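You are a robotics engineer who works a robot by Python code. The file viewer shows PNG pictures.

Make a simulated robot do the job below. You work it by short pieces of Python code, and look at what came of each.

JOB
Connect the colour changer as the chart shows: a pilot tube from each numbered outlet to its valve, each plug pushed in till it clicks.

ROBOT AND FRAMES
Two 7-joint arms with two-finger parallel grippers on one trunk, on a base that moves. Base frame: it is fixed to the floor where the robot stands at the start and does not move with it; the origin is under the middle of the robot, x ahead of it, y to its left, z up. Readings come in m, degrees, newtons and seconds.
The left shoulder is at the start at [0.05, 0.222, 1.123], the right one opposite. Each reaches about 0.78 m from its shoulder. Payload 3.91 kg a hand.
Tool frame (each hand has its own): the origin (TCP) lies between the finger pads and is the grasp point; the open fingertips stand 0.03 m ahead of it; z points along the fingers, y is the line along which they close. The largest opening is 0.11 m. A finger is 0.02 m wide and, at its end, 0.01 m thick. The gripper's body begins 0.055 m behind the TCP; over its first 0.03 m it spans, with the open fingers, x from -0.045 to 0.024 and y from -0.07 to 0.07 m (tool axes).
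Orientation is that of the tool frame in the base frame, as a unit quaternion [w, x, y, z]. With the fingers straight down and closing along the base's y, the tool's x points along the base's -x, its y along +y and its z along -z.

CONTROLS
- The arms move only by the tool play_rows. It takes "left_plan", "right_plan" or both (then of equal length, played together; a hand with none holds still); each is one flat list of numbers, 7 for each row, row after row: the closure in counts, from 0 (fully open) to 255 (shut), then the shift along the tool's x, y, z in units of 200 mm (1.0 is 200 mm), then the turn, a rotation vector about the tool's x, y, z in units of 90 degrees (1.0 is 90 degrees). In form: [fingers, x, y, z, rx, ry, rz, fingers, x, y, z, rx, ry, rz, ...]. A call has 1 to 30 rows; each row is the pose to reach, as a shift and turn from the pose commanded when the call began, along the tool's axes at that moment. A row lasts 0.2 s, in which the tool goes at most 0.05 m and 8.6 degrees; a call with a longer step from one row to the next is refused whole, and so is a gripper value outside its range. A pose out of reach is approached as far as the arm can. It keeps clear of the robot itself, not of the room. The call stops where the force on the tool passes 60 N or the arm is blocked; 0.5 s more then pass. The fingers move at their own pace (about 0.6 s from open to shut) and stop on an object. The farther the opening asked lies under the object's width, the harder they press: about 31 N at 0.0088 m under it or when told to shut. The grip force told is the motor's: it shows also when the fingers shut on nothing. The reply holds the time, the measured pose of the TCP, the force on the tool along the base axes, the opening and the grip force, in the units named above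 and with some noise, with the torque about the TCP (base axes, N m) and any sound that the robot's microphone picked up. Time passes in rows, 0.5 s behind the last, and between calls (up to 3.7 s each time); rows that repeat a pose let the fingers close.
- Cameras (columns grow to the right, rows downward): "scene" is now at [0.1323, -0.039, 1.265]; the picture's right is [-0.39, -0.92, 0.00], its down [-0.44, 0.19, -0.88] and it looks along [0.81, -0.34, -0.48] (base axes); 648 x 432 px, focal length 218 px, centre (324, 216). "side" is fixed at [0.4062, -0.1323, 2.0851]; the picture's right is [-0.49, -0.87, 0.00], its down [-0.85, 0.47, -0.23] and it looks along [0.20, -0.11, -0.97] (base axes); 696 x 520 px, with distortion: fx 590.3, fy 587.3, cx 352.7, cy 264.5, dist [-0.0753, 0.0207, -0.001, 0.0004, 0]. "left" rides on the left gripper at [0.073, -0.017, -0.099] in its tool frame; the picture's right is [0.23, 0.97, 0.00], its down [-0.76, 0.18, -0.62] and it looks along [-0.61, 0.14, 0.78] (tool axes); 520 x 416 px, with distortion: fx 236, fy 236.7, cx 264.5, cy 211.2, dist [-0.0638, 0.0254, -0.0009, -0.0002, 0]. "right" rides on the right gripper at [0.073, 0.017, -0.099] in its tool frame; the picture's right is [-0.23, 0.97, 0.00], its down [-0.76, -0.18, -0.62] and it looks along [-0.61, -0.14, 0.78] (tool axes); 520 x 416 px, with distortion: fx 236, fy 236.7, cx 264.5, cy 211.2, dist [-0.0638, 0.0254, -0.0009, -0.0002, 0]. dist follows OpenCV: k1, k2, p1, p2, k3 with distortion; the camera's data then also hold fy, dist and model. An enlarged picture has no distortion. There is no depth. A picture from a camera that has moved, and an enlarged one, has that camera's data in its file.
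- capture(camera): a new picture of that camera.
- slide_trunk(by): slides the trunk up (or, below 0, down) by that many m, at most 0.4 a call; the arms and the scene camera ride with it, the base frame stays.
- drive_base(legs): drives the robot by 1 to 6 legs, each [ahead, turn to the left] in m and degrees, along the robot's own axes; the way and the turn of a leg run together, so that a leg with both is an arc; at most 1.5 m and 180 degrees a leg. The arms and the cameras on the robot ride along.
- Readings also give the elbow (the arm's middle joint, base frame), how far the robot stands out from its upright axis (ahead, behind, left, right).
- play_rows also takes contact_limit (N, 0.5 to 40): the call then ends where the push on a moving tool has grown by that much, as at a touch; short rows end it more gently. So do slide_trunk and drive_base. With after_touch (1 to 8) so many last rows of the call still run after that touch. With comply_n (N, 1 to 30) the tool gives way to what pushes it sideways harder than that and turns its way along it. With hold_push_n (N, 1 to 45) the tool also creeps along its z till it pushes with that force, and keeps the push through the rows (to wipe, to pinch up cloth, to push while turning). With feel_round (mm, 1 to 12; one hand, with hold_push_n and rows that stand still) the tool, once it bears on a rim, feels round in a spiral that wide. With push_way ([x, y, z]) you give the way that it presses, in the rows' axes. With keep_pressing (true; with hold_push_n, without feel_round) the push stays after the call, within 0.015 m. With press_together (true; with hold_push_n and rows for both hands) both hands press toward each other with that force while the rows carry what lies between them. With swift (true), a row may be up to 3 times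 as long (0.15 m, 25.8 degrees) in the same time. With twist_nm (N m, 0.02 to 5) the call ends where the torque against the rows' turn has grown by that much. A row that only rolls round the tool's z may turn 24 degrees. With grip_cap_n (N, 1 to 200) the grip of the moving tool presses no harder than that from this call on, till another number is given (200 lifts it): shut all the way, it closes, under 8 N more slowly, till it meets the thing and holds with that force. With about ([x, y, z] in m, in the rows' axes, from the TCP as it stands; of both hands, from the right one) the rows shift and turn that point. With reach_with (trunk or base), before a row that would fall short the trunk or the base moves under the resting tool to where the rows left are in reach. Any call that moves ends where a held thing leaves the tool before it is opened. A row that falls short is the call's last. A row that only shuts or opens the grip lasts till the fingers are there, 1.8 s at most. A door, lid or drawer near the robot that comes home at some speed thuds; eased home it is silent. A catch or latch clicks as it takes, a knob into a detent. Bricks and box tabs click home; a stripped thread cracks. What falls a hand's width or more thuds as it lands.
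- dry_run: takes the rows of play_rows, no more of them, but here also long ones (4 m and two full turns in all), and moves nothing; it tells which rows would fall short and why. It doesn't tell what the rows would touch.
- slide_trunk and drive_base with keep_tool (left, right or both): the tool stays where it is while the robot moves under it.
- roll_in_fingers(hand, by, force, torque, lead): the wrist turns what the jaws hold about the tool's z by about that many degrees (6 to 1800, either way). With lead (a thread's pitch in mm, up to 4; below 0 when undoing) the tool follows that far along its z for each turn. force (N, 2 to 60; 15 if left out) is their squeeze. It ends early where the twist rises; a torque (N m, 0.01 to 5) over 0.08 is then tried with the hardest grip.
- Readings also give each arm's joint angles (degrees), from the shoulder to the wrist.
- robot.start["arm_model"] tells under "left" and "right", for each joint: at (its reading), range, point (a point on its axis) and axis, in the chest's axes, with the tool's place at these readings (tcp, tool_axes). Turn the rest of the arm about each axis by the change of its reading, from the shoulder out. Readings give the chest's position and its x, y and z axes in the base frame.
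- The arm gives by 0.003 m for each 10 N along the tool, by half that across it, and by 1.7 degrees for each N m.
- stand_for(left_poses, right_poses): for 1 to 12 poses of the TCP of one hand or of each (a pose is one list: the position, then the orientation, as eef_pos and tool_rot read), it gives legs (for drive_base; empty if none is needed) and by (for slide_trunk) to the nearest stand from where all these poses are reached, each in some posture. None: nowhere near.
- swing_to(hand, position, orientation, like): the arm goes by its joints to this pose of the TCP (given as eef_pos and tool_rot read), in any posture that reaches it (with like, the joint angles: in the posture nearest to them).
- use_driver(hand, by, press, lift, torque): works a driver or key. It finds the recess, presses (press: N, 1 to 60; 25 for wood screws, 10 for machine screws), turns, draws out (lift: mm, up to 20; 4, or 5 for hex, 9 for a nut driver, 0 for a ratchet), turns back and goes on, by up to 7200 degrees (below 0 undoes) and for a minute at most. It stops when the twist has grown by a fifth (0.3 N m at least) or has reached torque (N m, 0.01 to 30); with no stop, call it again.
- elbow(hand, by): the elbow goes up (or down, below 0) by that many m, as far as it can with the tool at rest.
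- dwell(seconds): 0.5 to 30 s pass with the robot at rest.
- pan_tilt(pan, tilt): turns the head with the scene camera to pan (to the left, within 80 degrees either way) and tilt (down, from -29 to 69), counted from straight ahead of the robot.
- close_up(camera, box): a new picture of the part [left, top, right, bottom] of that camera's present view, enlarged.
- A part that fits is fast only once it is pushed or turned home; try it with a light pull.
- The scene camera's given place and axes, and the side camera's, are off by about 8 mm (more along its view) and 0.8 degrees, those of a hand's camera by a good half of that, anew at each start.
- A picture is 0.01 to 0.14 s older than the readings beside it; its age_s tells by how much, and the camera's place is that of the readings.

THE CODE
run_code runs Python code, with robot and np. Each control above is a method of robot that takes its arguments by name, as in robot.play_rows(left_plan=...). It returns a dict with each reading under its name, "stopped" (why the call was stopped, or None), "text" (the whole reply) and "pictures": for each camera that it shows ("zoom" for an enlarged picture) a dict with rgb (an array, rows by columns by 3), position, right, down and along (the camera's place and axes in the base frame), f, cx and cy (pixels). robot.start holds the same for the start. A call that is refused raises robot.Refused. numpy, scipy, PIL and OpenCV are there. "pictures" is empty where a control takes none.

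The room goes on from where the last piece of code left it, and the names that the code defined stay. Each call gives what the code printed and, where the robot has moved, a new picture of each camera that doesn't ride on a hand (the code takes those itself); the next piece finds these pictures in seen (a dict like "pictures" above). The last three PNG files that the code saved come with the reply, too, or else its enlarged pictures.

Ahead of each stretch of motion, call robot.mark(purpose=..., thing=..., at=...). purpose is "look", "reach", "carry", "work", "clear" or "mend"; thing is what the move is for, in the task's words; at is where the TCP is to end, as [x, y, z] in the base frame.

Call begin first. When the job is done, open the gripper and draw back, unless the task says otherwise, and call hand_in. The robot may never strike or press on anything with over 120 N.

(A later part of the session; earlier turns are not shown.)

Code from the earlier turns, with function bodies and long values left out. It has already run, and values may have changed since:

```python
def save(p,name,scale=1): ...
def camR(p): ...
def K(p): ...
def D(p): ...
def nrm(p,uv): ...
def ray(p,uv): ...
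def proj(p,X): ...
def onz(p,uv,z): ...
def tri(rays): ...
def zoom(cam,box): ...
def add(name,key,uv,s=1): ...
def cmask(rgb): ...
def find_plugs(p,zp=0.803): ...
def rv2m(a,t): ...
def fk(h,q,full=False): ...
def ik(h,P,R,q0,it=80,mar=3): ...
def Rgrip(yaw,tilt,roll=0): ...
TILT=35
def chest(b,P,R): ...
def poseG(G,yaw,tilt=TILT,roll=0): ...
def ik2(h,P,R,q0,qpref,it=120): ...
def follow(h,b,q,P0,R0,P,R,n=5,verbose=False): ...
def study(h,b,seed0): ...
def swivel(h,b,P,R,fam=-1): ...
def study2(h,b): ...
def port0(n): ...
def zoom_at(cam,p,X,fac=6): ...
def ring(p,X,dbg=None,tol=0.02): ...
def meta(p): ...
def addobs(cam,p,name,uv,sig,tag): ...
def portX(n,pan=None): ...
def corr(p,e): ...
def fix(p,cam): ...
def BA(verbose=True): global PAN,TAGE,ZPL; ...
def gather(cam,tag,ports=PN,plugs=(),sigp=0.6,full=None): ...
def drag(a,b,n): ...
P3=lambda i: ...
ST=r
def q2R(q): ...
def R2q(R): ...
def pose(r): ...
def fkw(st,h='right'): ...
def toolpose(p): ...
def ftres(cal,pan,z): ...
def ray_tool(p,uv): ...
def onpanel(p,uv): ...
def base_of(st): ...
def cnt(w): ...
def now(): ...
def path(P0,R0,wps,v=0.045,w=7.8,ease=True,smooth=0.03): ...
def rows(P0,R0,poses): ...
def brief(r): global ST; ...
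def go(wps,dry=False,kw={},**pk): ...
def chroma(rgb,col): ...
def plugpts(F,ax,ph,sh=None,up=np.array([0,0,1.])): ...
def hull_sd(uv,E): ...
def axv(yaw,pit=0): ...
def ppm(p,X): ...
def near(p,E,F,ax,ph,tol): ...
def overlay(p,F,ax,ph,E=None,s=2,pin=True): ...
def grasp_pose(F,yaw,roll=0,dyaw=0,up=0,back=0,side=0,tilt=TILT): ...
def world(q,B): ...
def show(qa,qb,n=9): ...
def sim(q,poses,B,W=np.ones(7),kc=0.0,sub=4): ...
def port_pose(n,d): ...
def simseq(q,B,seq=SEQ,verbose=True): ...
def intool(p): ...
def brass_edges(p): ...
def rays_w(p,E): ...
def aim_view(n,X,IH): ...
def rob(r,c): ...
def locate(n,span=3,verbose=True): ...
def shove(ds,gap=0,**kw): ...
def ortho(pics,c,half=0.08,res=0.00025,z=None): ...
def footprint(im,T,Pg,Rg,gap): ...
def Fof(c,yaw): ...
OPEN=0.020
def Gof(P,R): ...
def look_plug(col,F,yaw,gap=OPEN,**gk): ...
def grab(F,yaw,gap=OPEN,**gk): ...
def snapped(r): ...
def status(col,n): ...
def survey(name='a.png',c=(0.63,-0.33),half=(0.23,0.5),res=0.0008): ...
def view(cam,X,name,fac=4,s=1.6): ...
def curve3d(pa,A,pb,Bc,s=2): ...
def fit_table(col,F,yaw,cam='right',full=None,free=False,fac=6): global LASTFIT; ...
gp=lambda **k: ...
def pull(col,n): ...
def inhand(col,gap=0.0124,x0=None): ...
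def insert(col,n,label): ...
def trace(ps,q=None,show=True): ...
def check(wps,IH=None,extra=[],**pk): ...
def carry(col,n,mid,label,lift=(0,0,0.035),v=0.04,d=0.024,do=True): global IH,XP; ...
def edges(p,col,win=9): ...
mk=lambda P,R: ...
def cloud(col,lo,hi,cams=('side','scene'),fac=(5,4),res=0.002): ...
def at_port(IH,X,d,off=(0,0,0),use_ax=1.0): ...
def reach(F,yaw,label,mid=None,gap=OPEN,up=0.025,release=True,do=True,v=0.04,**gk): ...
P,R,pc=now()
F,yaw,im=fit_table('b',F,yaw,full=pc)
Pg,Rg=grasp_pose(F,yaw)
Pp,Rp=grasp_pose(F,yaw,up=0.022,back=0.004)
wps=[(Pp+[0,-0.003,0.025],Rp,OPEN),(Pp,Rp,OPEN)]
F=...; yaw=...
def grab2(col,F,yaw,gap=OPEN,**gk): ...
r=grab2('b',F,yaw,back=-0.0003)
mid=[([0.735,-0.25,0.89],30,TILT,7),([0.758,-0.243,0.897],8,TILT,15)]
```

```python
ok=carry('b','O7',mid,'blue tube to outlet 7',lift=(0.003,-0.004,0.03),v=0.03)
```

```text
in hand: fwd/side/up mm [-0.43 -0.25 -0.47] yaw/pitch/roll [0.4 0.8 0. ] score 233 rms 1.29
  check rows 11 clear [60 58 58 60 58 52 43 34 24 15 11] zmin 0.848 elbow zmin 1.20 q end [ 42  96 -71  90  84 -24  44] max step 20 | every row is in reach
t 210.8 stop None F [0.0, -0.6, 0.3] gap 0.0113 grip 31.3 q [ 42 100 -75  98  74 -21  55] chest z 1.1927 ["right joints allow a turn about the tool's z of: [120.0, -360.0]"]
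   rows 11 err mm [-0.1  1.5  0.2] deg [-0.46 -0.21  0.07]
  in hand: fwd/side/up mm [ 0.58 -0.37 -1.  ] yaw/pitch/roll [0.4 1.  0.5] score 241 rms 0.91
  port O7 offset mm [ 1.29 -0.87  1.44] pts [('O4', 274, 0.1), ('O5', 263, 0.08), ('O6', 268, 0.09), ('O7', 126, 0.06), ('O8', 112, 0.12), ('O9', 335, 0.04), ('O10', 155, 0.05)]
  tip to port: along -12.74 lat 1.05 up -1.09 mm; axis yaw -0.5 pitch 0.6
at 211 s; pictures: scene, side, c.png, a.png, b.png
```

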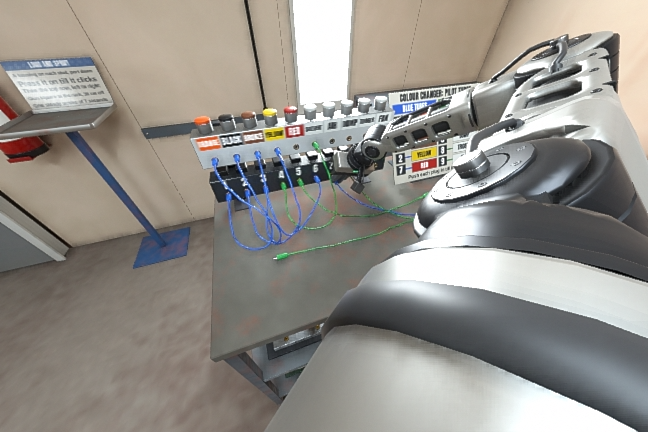

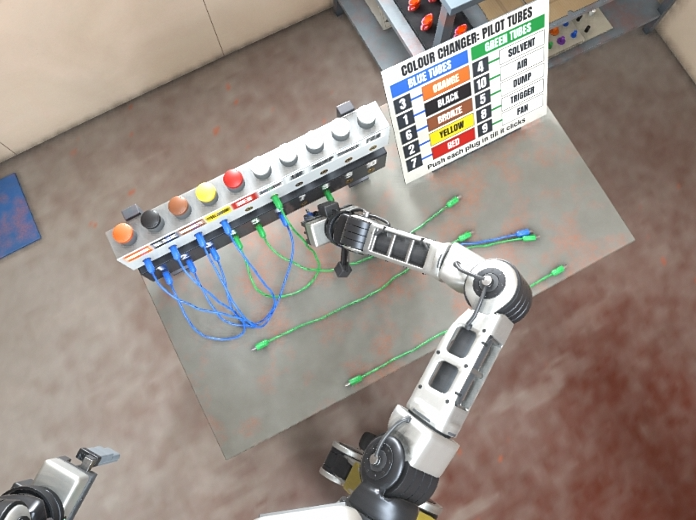

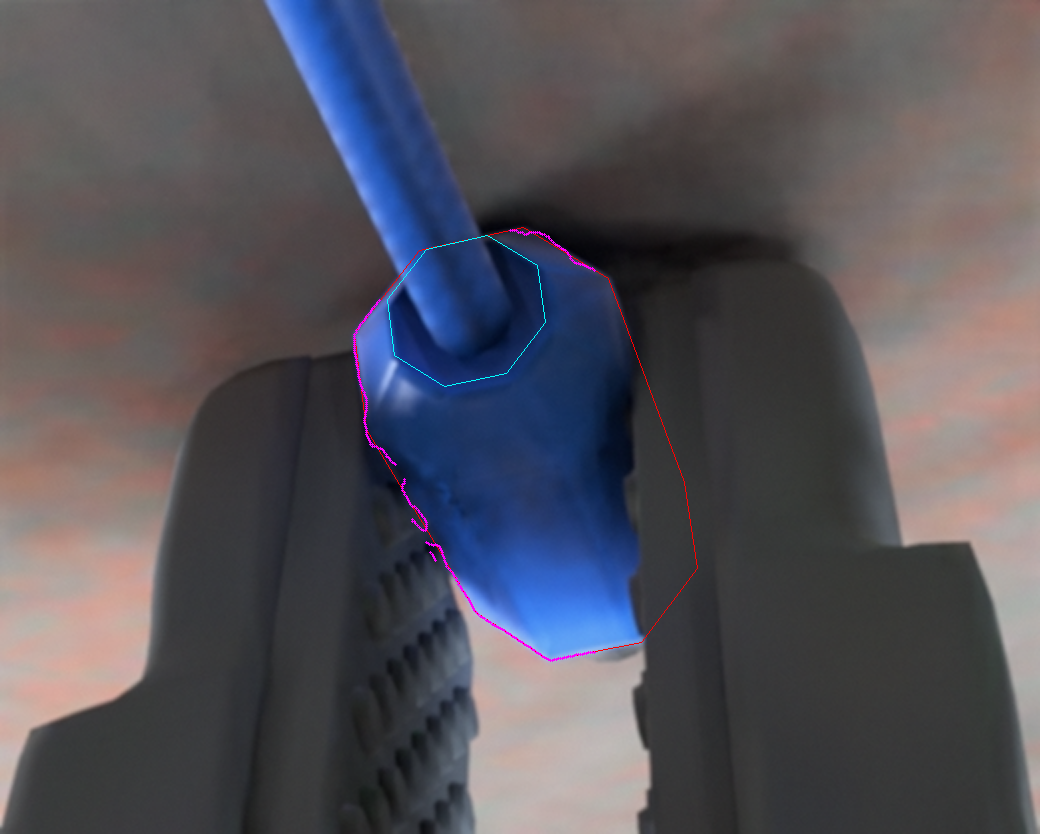

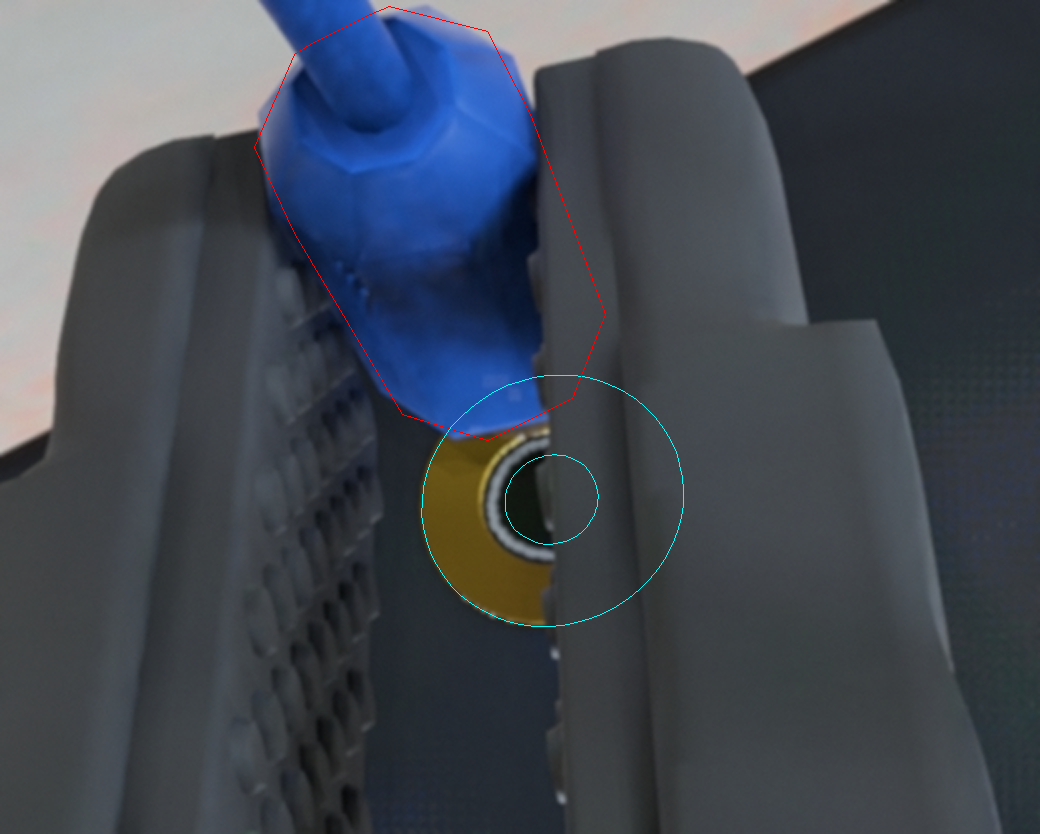

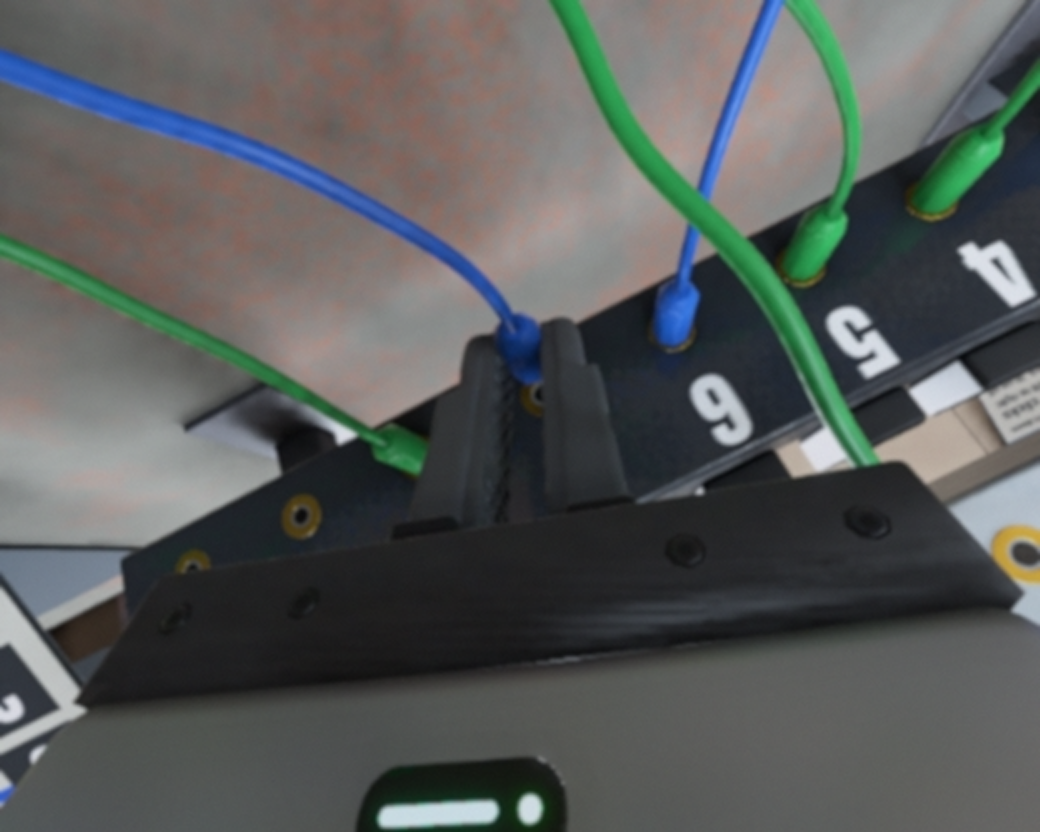

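```python
r=insert('b','O7','blue plug into outlet 7')
if snapped(r): r=pull('b','O7')
survey('b.png');view('side',[0.56,-0.58,0.825],'c.png',6);
```

```text
t 213.3 stop None F [-12.1, -0.5, 1.1] gap 0.0113 grip 30.8 q [ 43  96 -72  90  87 -25  40] chest z 1.1925 ["right joints allow a turn about the tool's z of: [130.0, -210.0]", 'heard: snap']
  in hand: fwd/side/up mm [-0.12 -0.27 -0.78] yaw/pitch/roll [0.5 0.7 0.5] score 217 rms 0.91
  tip to port: along 12.24 lat 0.18 up -0.23 mm; axis yaw 0.1 pitch -1.0
t 214.2 stop None F [4.2, 0.6, -1.8] gap 0.0113 grip 30.6 q [ 43  97 -72  91  85 -24  43] chest z 1.1932 ['right_mean force: [3.76, -0.34, -1.63]', "right joints allow a turn about the tool's z of: [130.0, -210.0]"]
  in hand: fwd/side/up mm [-0.2  -0.26 -0.74] yaw/pitch/roll [0.6 0.7 0.1] score 215 rms 0.91
  tip to port: along 12.18 lat 0.14 up -0.03 mm; axis yaw -0.0 pitch -0.1
   g [ 0.681 -0.536] yaw -81 area 425
   g [ 0.604 -0.016] yaw 88 area 445
   g [ 0.599 -0.517] yaw -90 area 428
   b [ 0.546 -0.624] yaw -105 area 438
   g [ 0.526 -0.642] yaw -111 area 462
   g [ 0.442 -0.154] yaw 88 area 429
at 214 s; pictures: scene, side, a.png, b.png, c.png
```

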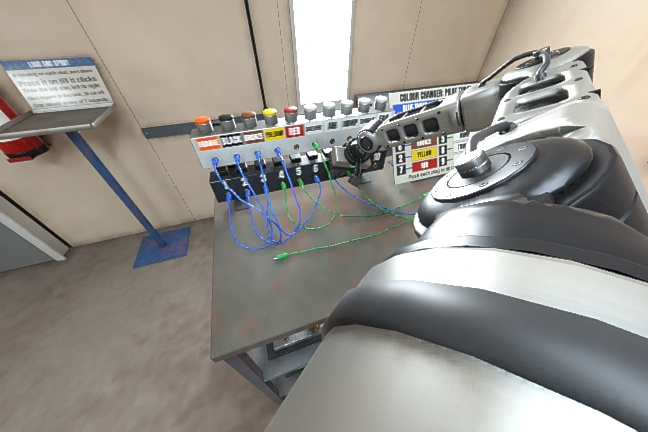

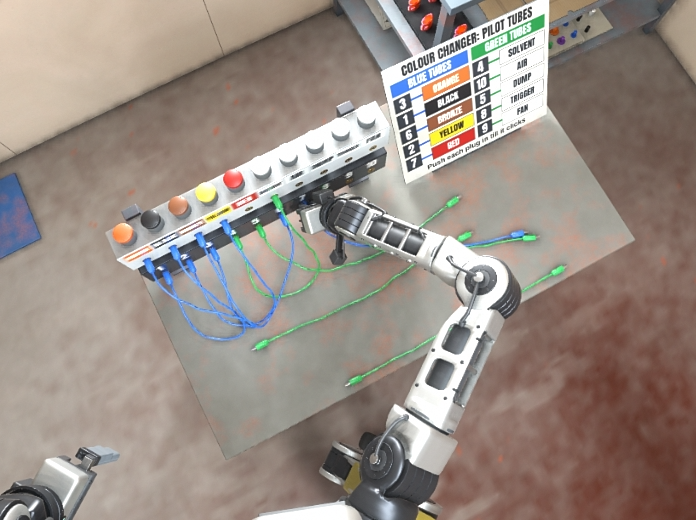

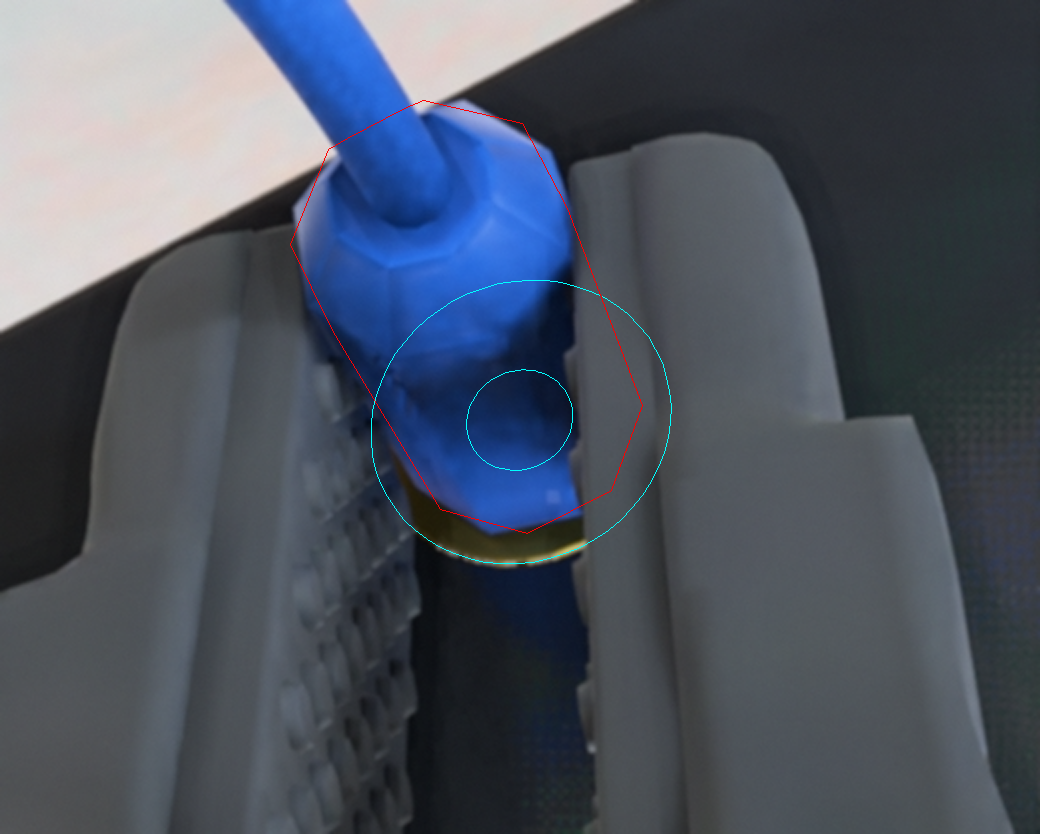

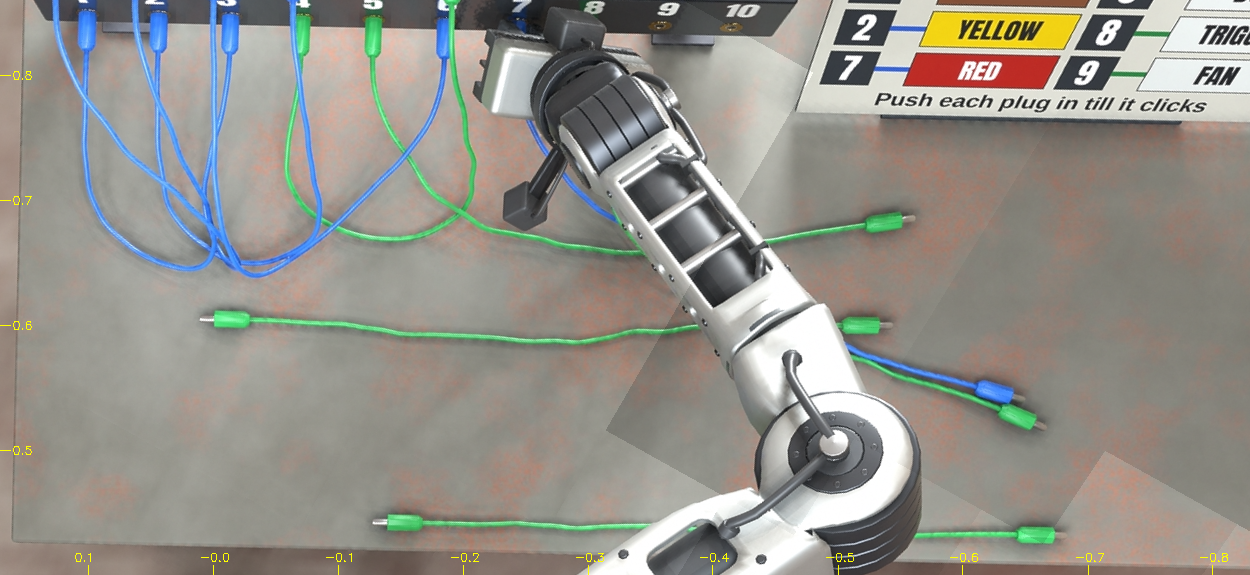

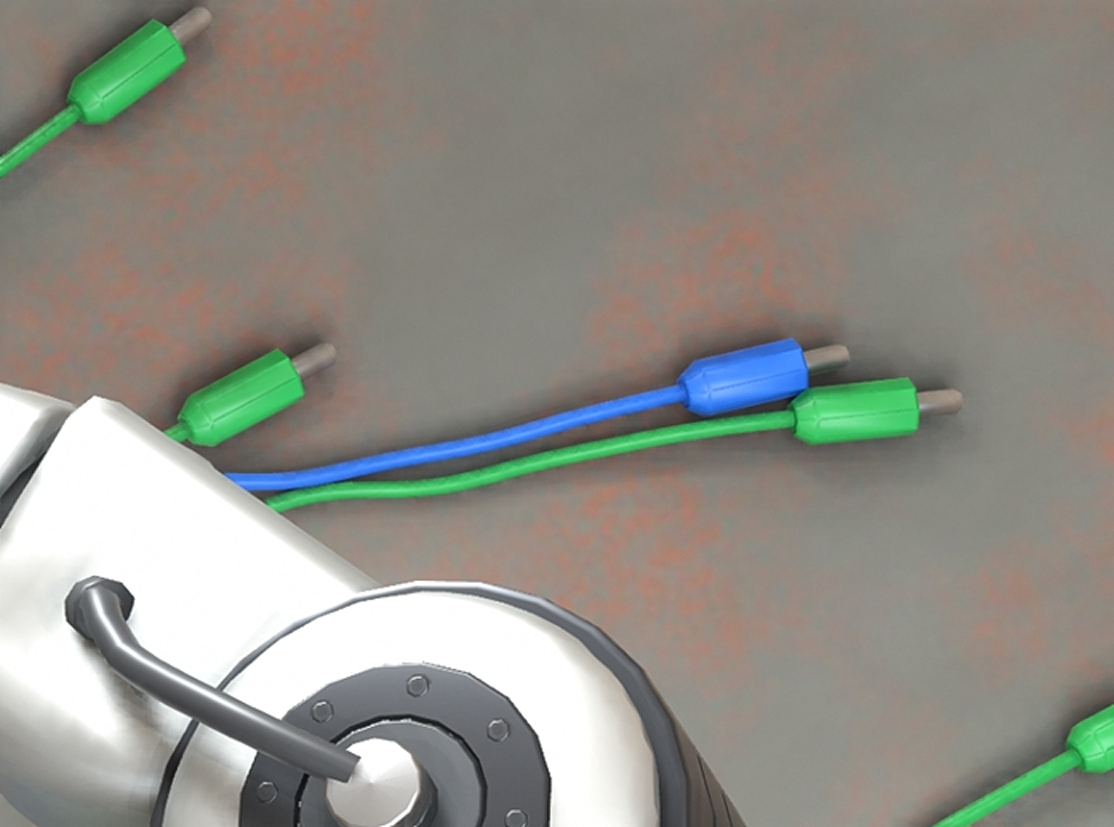

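```python
ROLL=0
F,yaw,im=fit_table('g',Fof((0.681,-0.536),-81),-81,cam='side')
mid=[([0.725,-0.32,0.955],-12,TILT,8),([0.685,-0.47,0.92],-55)]
r=reach(F,yaw,'free green plug of the tube from outlet 5',mid=mid)
if r:
    F,yaw=look_plug('g',F,yaw);view('scene',[0.68,-0.3,0.86],'c.png',4)
```

```text
fit side F [ 0.6829 -0.5489  0.8249] yaw -81.6 pitch -0.0 roll 0.0 n 156 rms 0.23
  check rows 15 clear [10 25 45 63 73 77 80 85 90 91 87 82 78 76 75] zmin 0.845 elbow zmin 1.20 q end [ 39  96 -89  71  70 -50 113] max step 9 | every row is in reach
t 215.2 stop None F [0.2, 0.0, 0.5] gap 0.0205 grip 0.1 q [ 43  97 -72  91  85 -24  43] chest z 1.1926 ['right_mean force: [0.1, -0.22, -0.1]', "right joints allow a turn about the tool's z of: [130.0, -210.0]"]
t 218.7 stop None F [-0.3, 0.4, 0.6] gap 0.0205 grip 0.0 q [ 40  99 -87  74  70 -53 111] chest z 1.1926 ["right joints allow a turn about the tool's z of: [60.0, -280.0]"]
   err mm [-2.2 -0.1 -1.4] [-0.05  0.17  0.02] elbow [0.4376, -0.394, 1.2142]
  fit right F [ 0.6814 -0.5499  0.8253] yaw -81.9 pitch -0.2 roll 0.2 n 498 rms 0.75
at 219 s; pictures: scene, side, a.png, b.png, c.png
```

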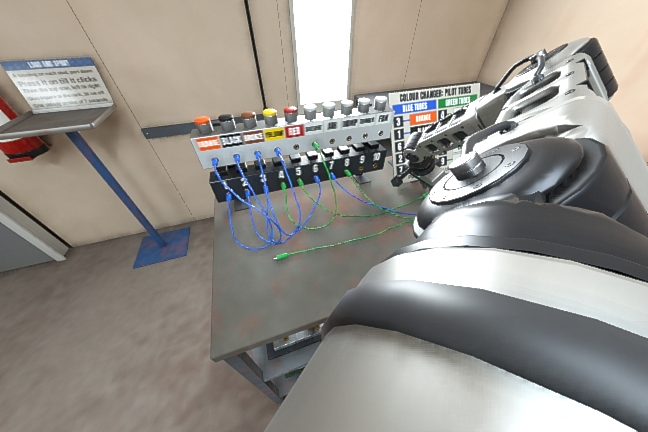

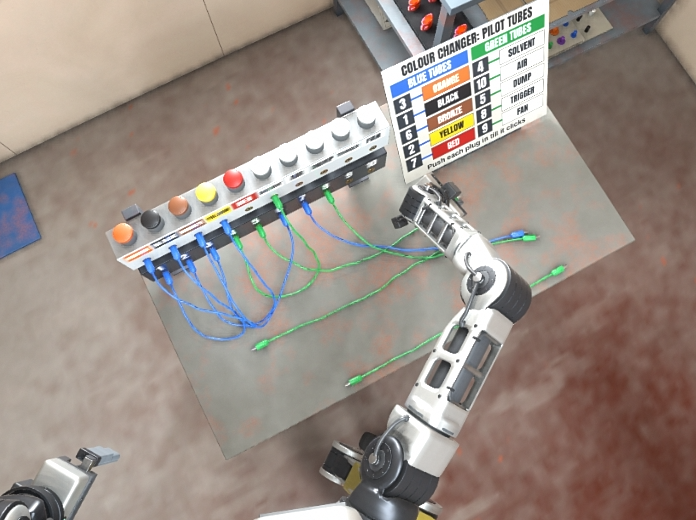

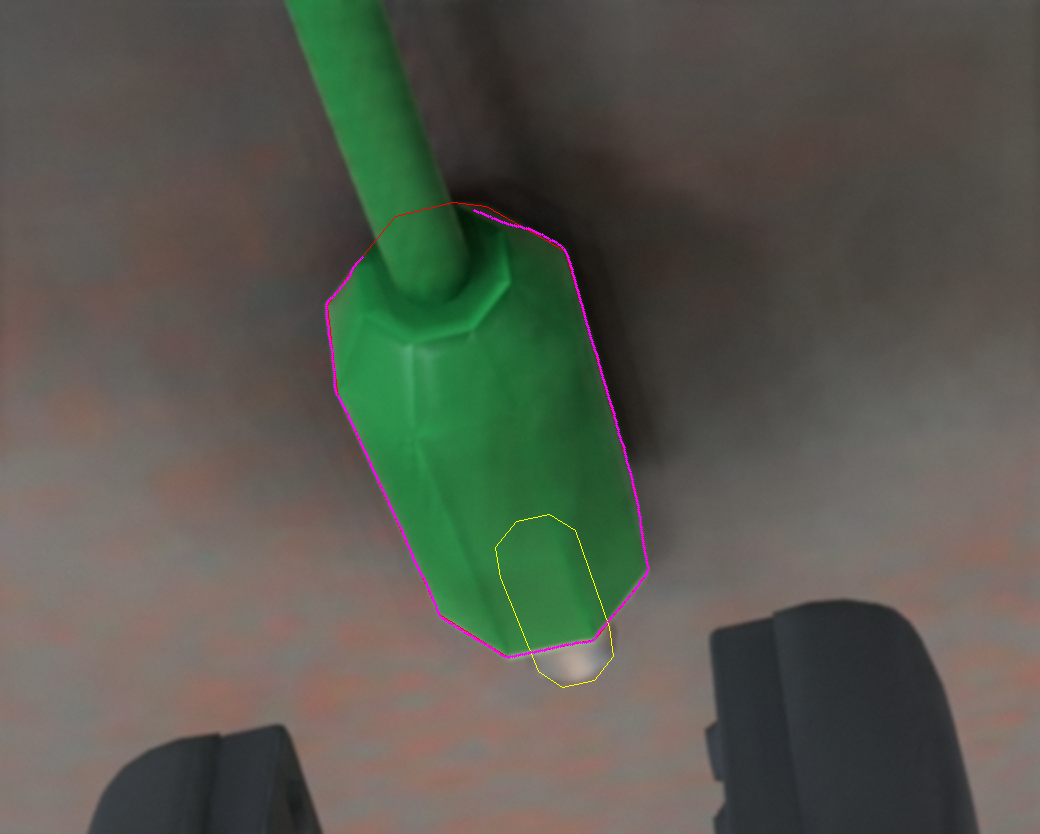

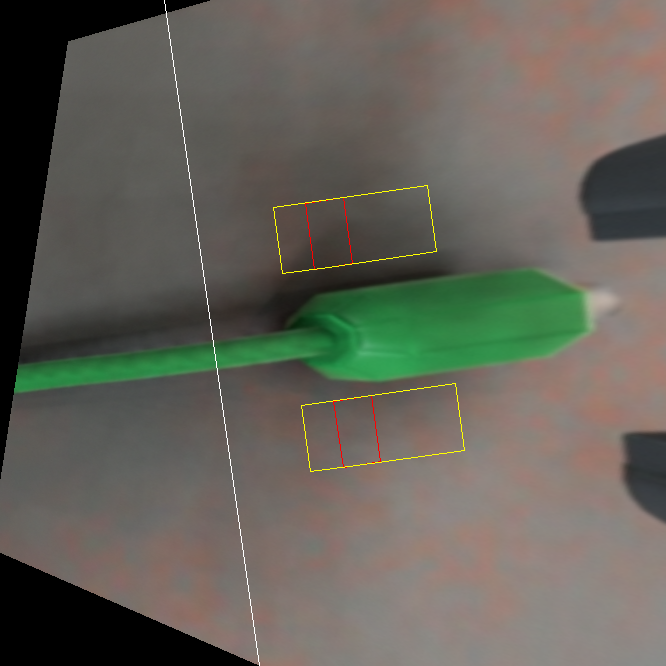

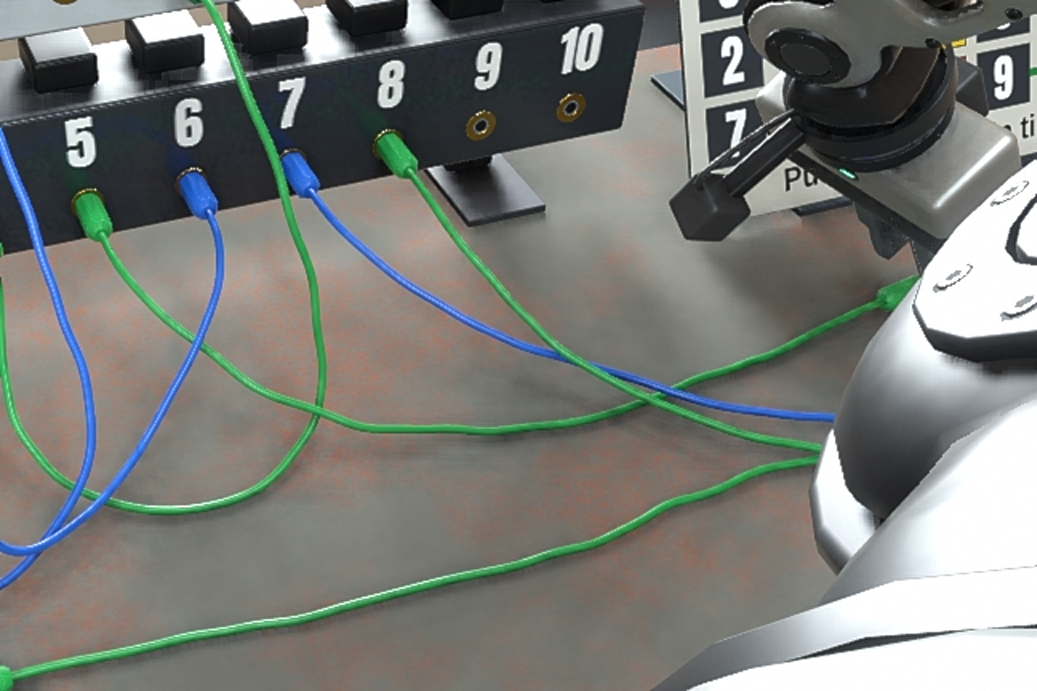

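```python
r=grab2('g',F,yaw,back=-0.0003)
mid=[([0.683,-0.46,0.92],-58),([0.712,-0.36,0.985],-24),([0.755,-0.298,1.007],-4)]
if r: carry('g','V8',mid,'',lift=(0,0.008,0.035),do=False,v=0.035)
```

```text
t 219.9 stop None F [-0.1, -0.1, 0.1] gap 0.0205 grip 0.0 q [ 39  96 -89  70  70 -50 112] chest z 1.1926 ["right joints allow a turn about the tool's z of: [60.0, -280.0]"]
  fit right F [ 0.6829 -0.5512  0.8241] yaw -81.6 pitch 0.4 roll 0.4 n 455 rms 0.77
  left to go: along 1.0 side -1.0 up -1.4 mm, yaw 0.3
t 220.5 stop None F [-0.4, 0.1, -0.5] gap 0.0116 grip 31.0 q [ 39  95 -89  70  70 -50 112] chest z 1.1926 ["right joints allow a turn about the tool's z of: [60.0, -280.0]"]
  in hand: fwd/side/up mm [-0.12 -0.25  0.17] yaw/pitch/roll [ 0.8  0.8 -0. ] score 235 rms 1.25
  check rows 14 clear [74 74 78 83 88 91 91 86 80 69 53 36 21 11] zmin 0.851 elbow zmin 1.21 q end [ 39 105 -52  95  79 -49  40] max step 10 | every row is in reach
at 221 s; pictures: scene, side, a.png, c.png
```

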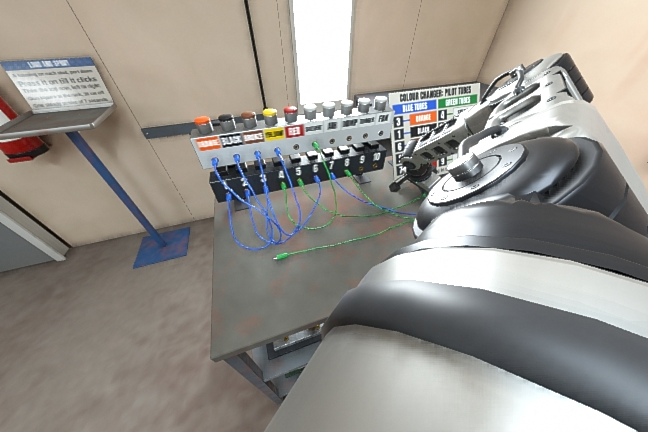

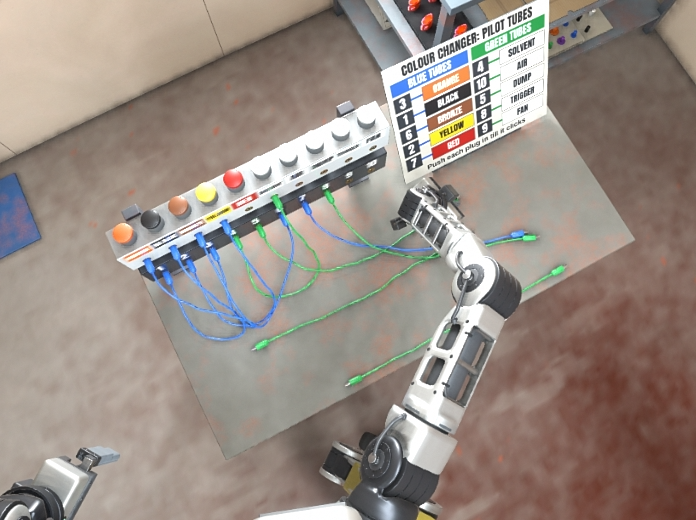

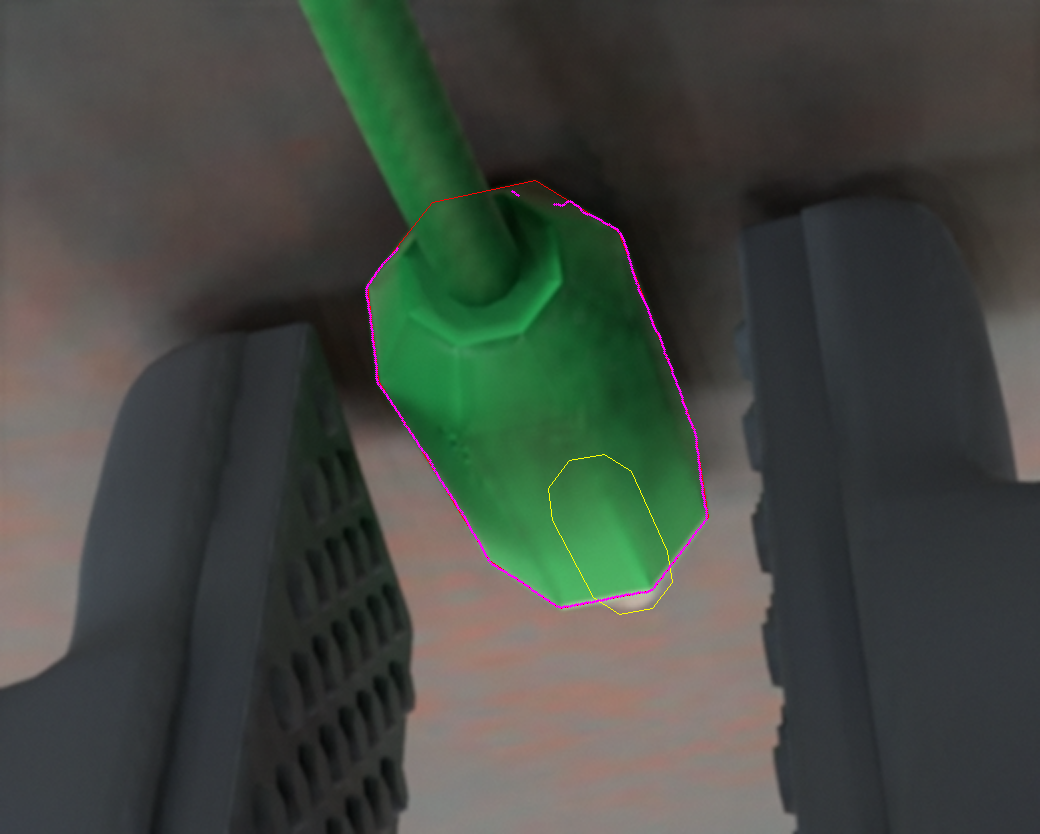

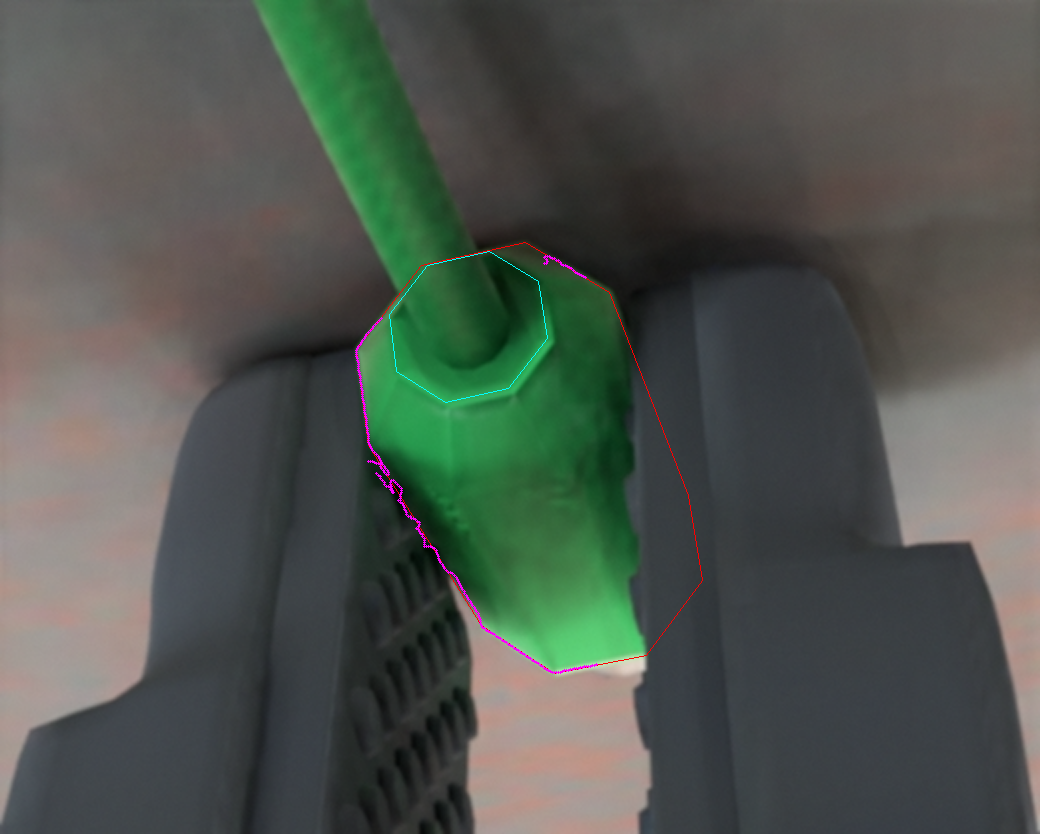

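```python
ok=carry('g','V8',mid,'green tube from outlet 5 to the DUMP valve',lift=(0,0.008,0.035),v=0.03)
```

```text
in hand: fwd/side/up mm [-0.02 -0.27  0.1 ] yaw/pitch/roll [ 0.8  0.9 -0.1] score 213 rms 1.34
  check rows 14 clear [74 74 77 82 88 91 91 86 80 69 52 35 20 11] zmin 0.849 elbow zmin 1.21 q end [ 39 105 -52  95  79 -49  40] max step 10 | every row is in reach
t 222.8 stop stopped in row 10 (right hand): the held thing left the tool; the commanded pose is now the measured one F [0.2, -0.1, -1.1] gap 0.0 grip 21.8 q [ 45 118 -76 109  59 -50  89] chest z 1.1948 ["right joints allow a turn about the tool's z of: [90.0, -360.0]", 'stopped in row 10 (right hand): the held thing left the tool; the commanded pose is now the measured one']
   rows 14 err mm [ -74.5 -105.3  -53. ] deg [ -0.27  -0.58 -36.52]
  in hand: fwd/side/up mm [ 0.8 -0.2 -1. ] yaw/pitch/roll [0.9 0.5 2. ] score 0 rms 99.00
  port V8 offset mm [ 0.06 -1.98  0.05] pts [('V9', 182, 0.07)]
  tip to port: along -91.56 lat -130.12 up -52.72 mm; axis yaw -36.5 pitch 0.6
at 223 s; pictures: scene, side, c.png, a.png, b.png
```

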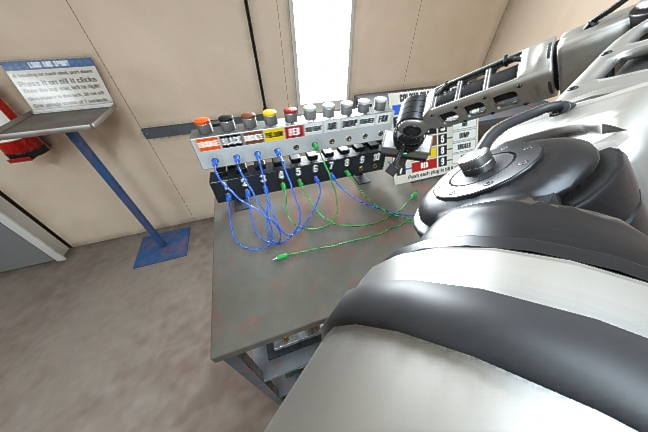

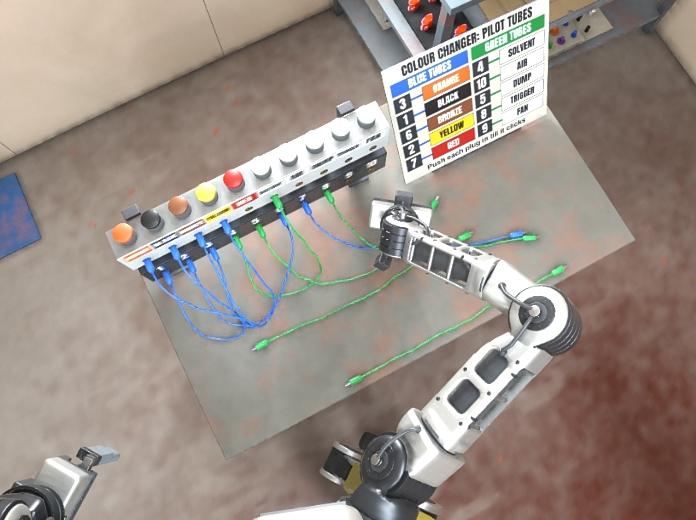

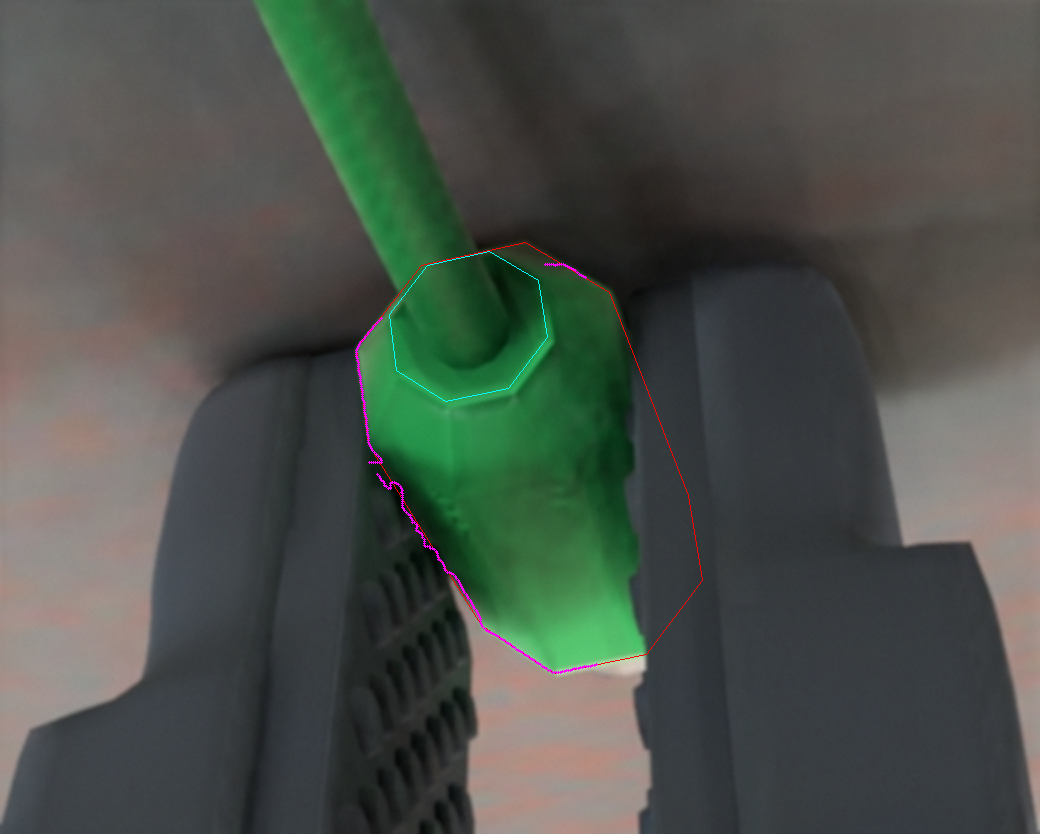

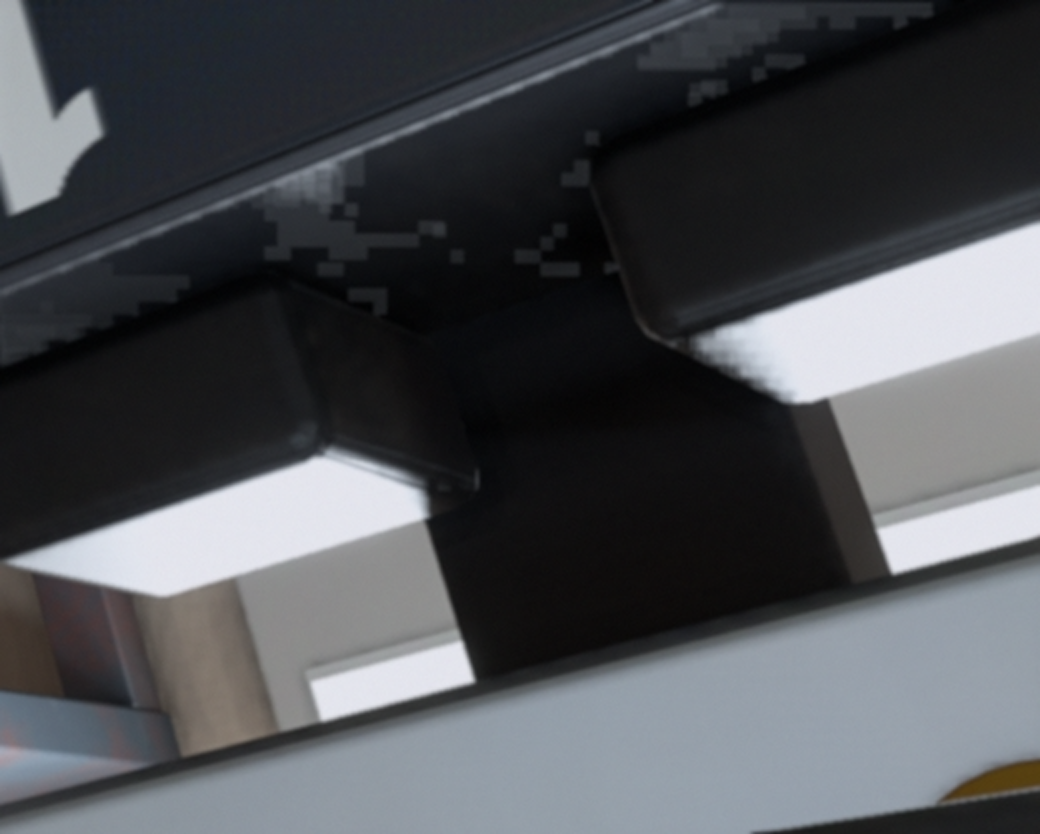

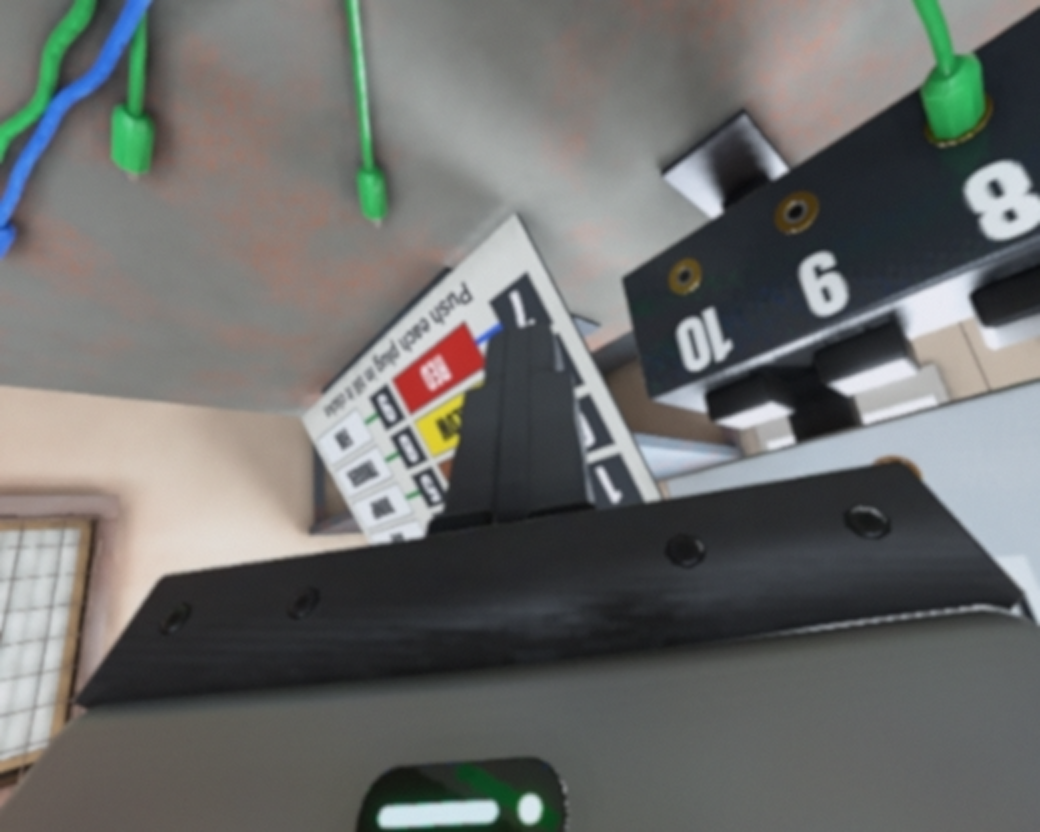

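```python
print(ST['text'][-400:]);P,R,pc=now();print(Gof(P,R))
survey('a.png')
view('scene',[0.67,-0.36,0.84],'b.png',4)
view('right',[0.62,-0.50,0.825],'c.png',2.5);
```

```text
, -360.0]
trunk travel left (down, up): [-0.436, 0.046]
robot x, y, heading: [0.1211, 0.0124, 34.4]
stands out: [0.448, 0.293, 0.293, 0.687]
chest position: [0.1204, 0.0155, 1.1948]
chest axes: [[0.8253, 0.5647, 0.0], [-0.5647, 0.8253, 0.0001], [0.0, -0.0001, 1.0]]
head pan, tilt: [-55.0, 44.0]
stopped in row 10 (right hand): the held thing left the tool; the commanded pose is now the measured one
[ 0.6978 -0.4026  0.9561]
   g [ 0.604 -0.016] yaw 88 area 442
   g [ 0.599 -0.518] yaw -91 area 425
   b [ 0.547 -0.621] yaw -107 area 437
   g [ 0.527 -0.642] yaw -111 area 469
   g [ 0.442 -0.154] yaw 88 area 431
   g [ 0.432 -0.656] yaw -90 area 467
at 223 s; pictures: a.png, b.png, c.png
```

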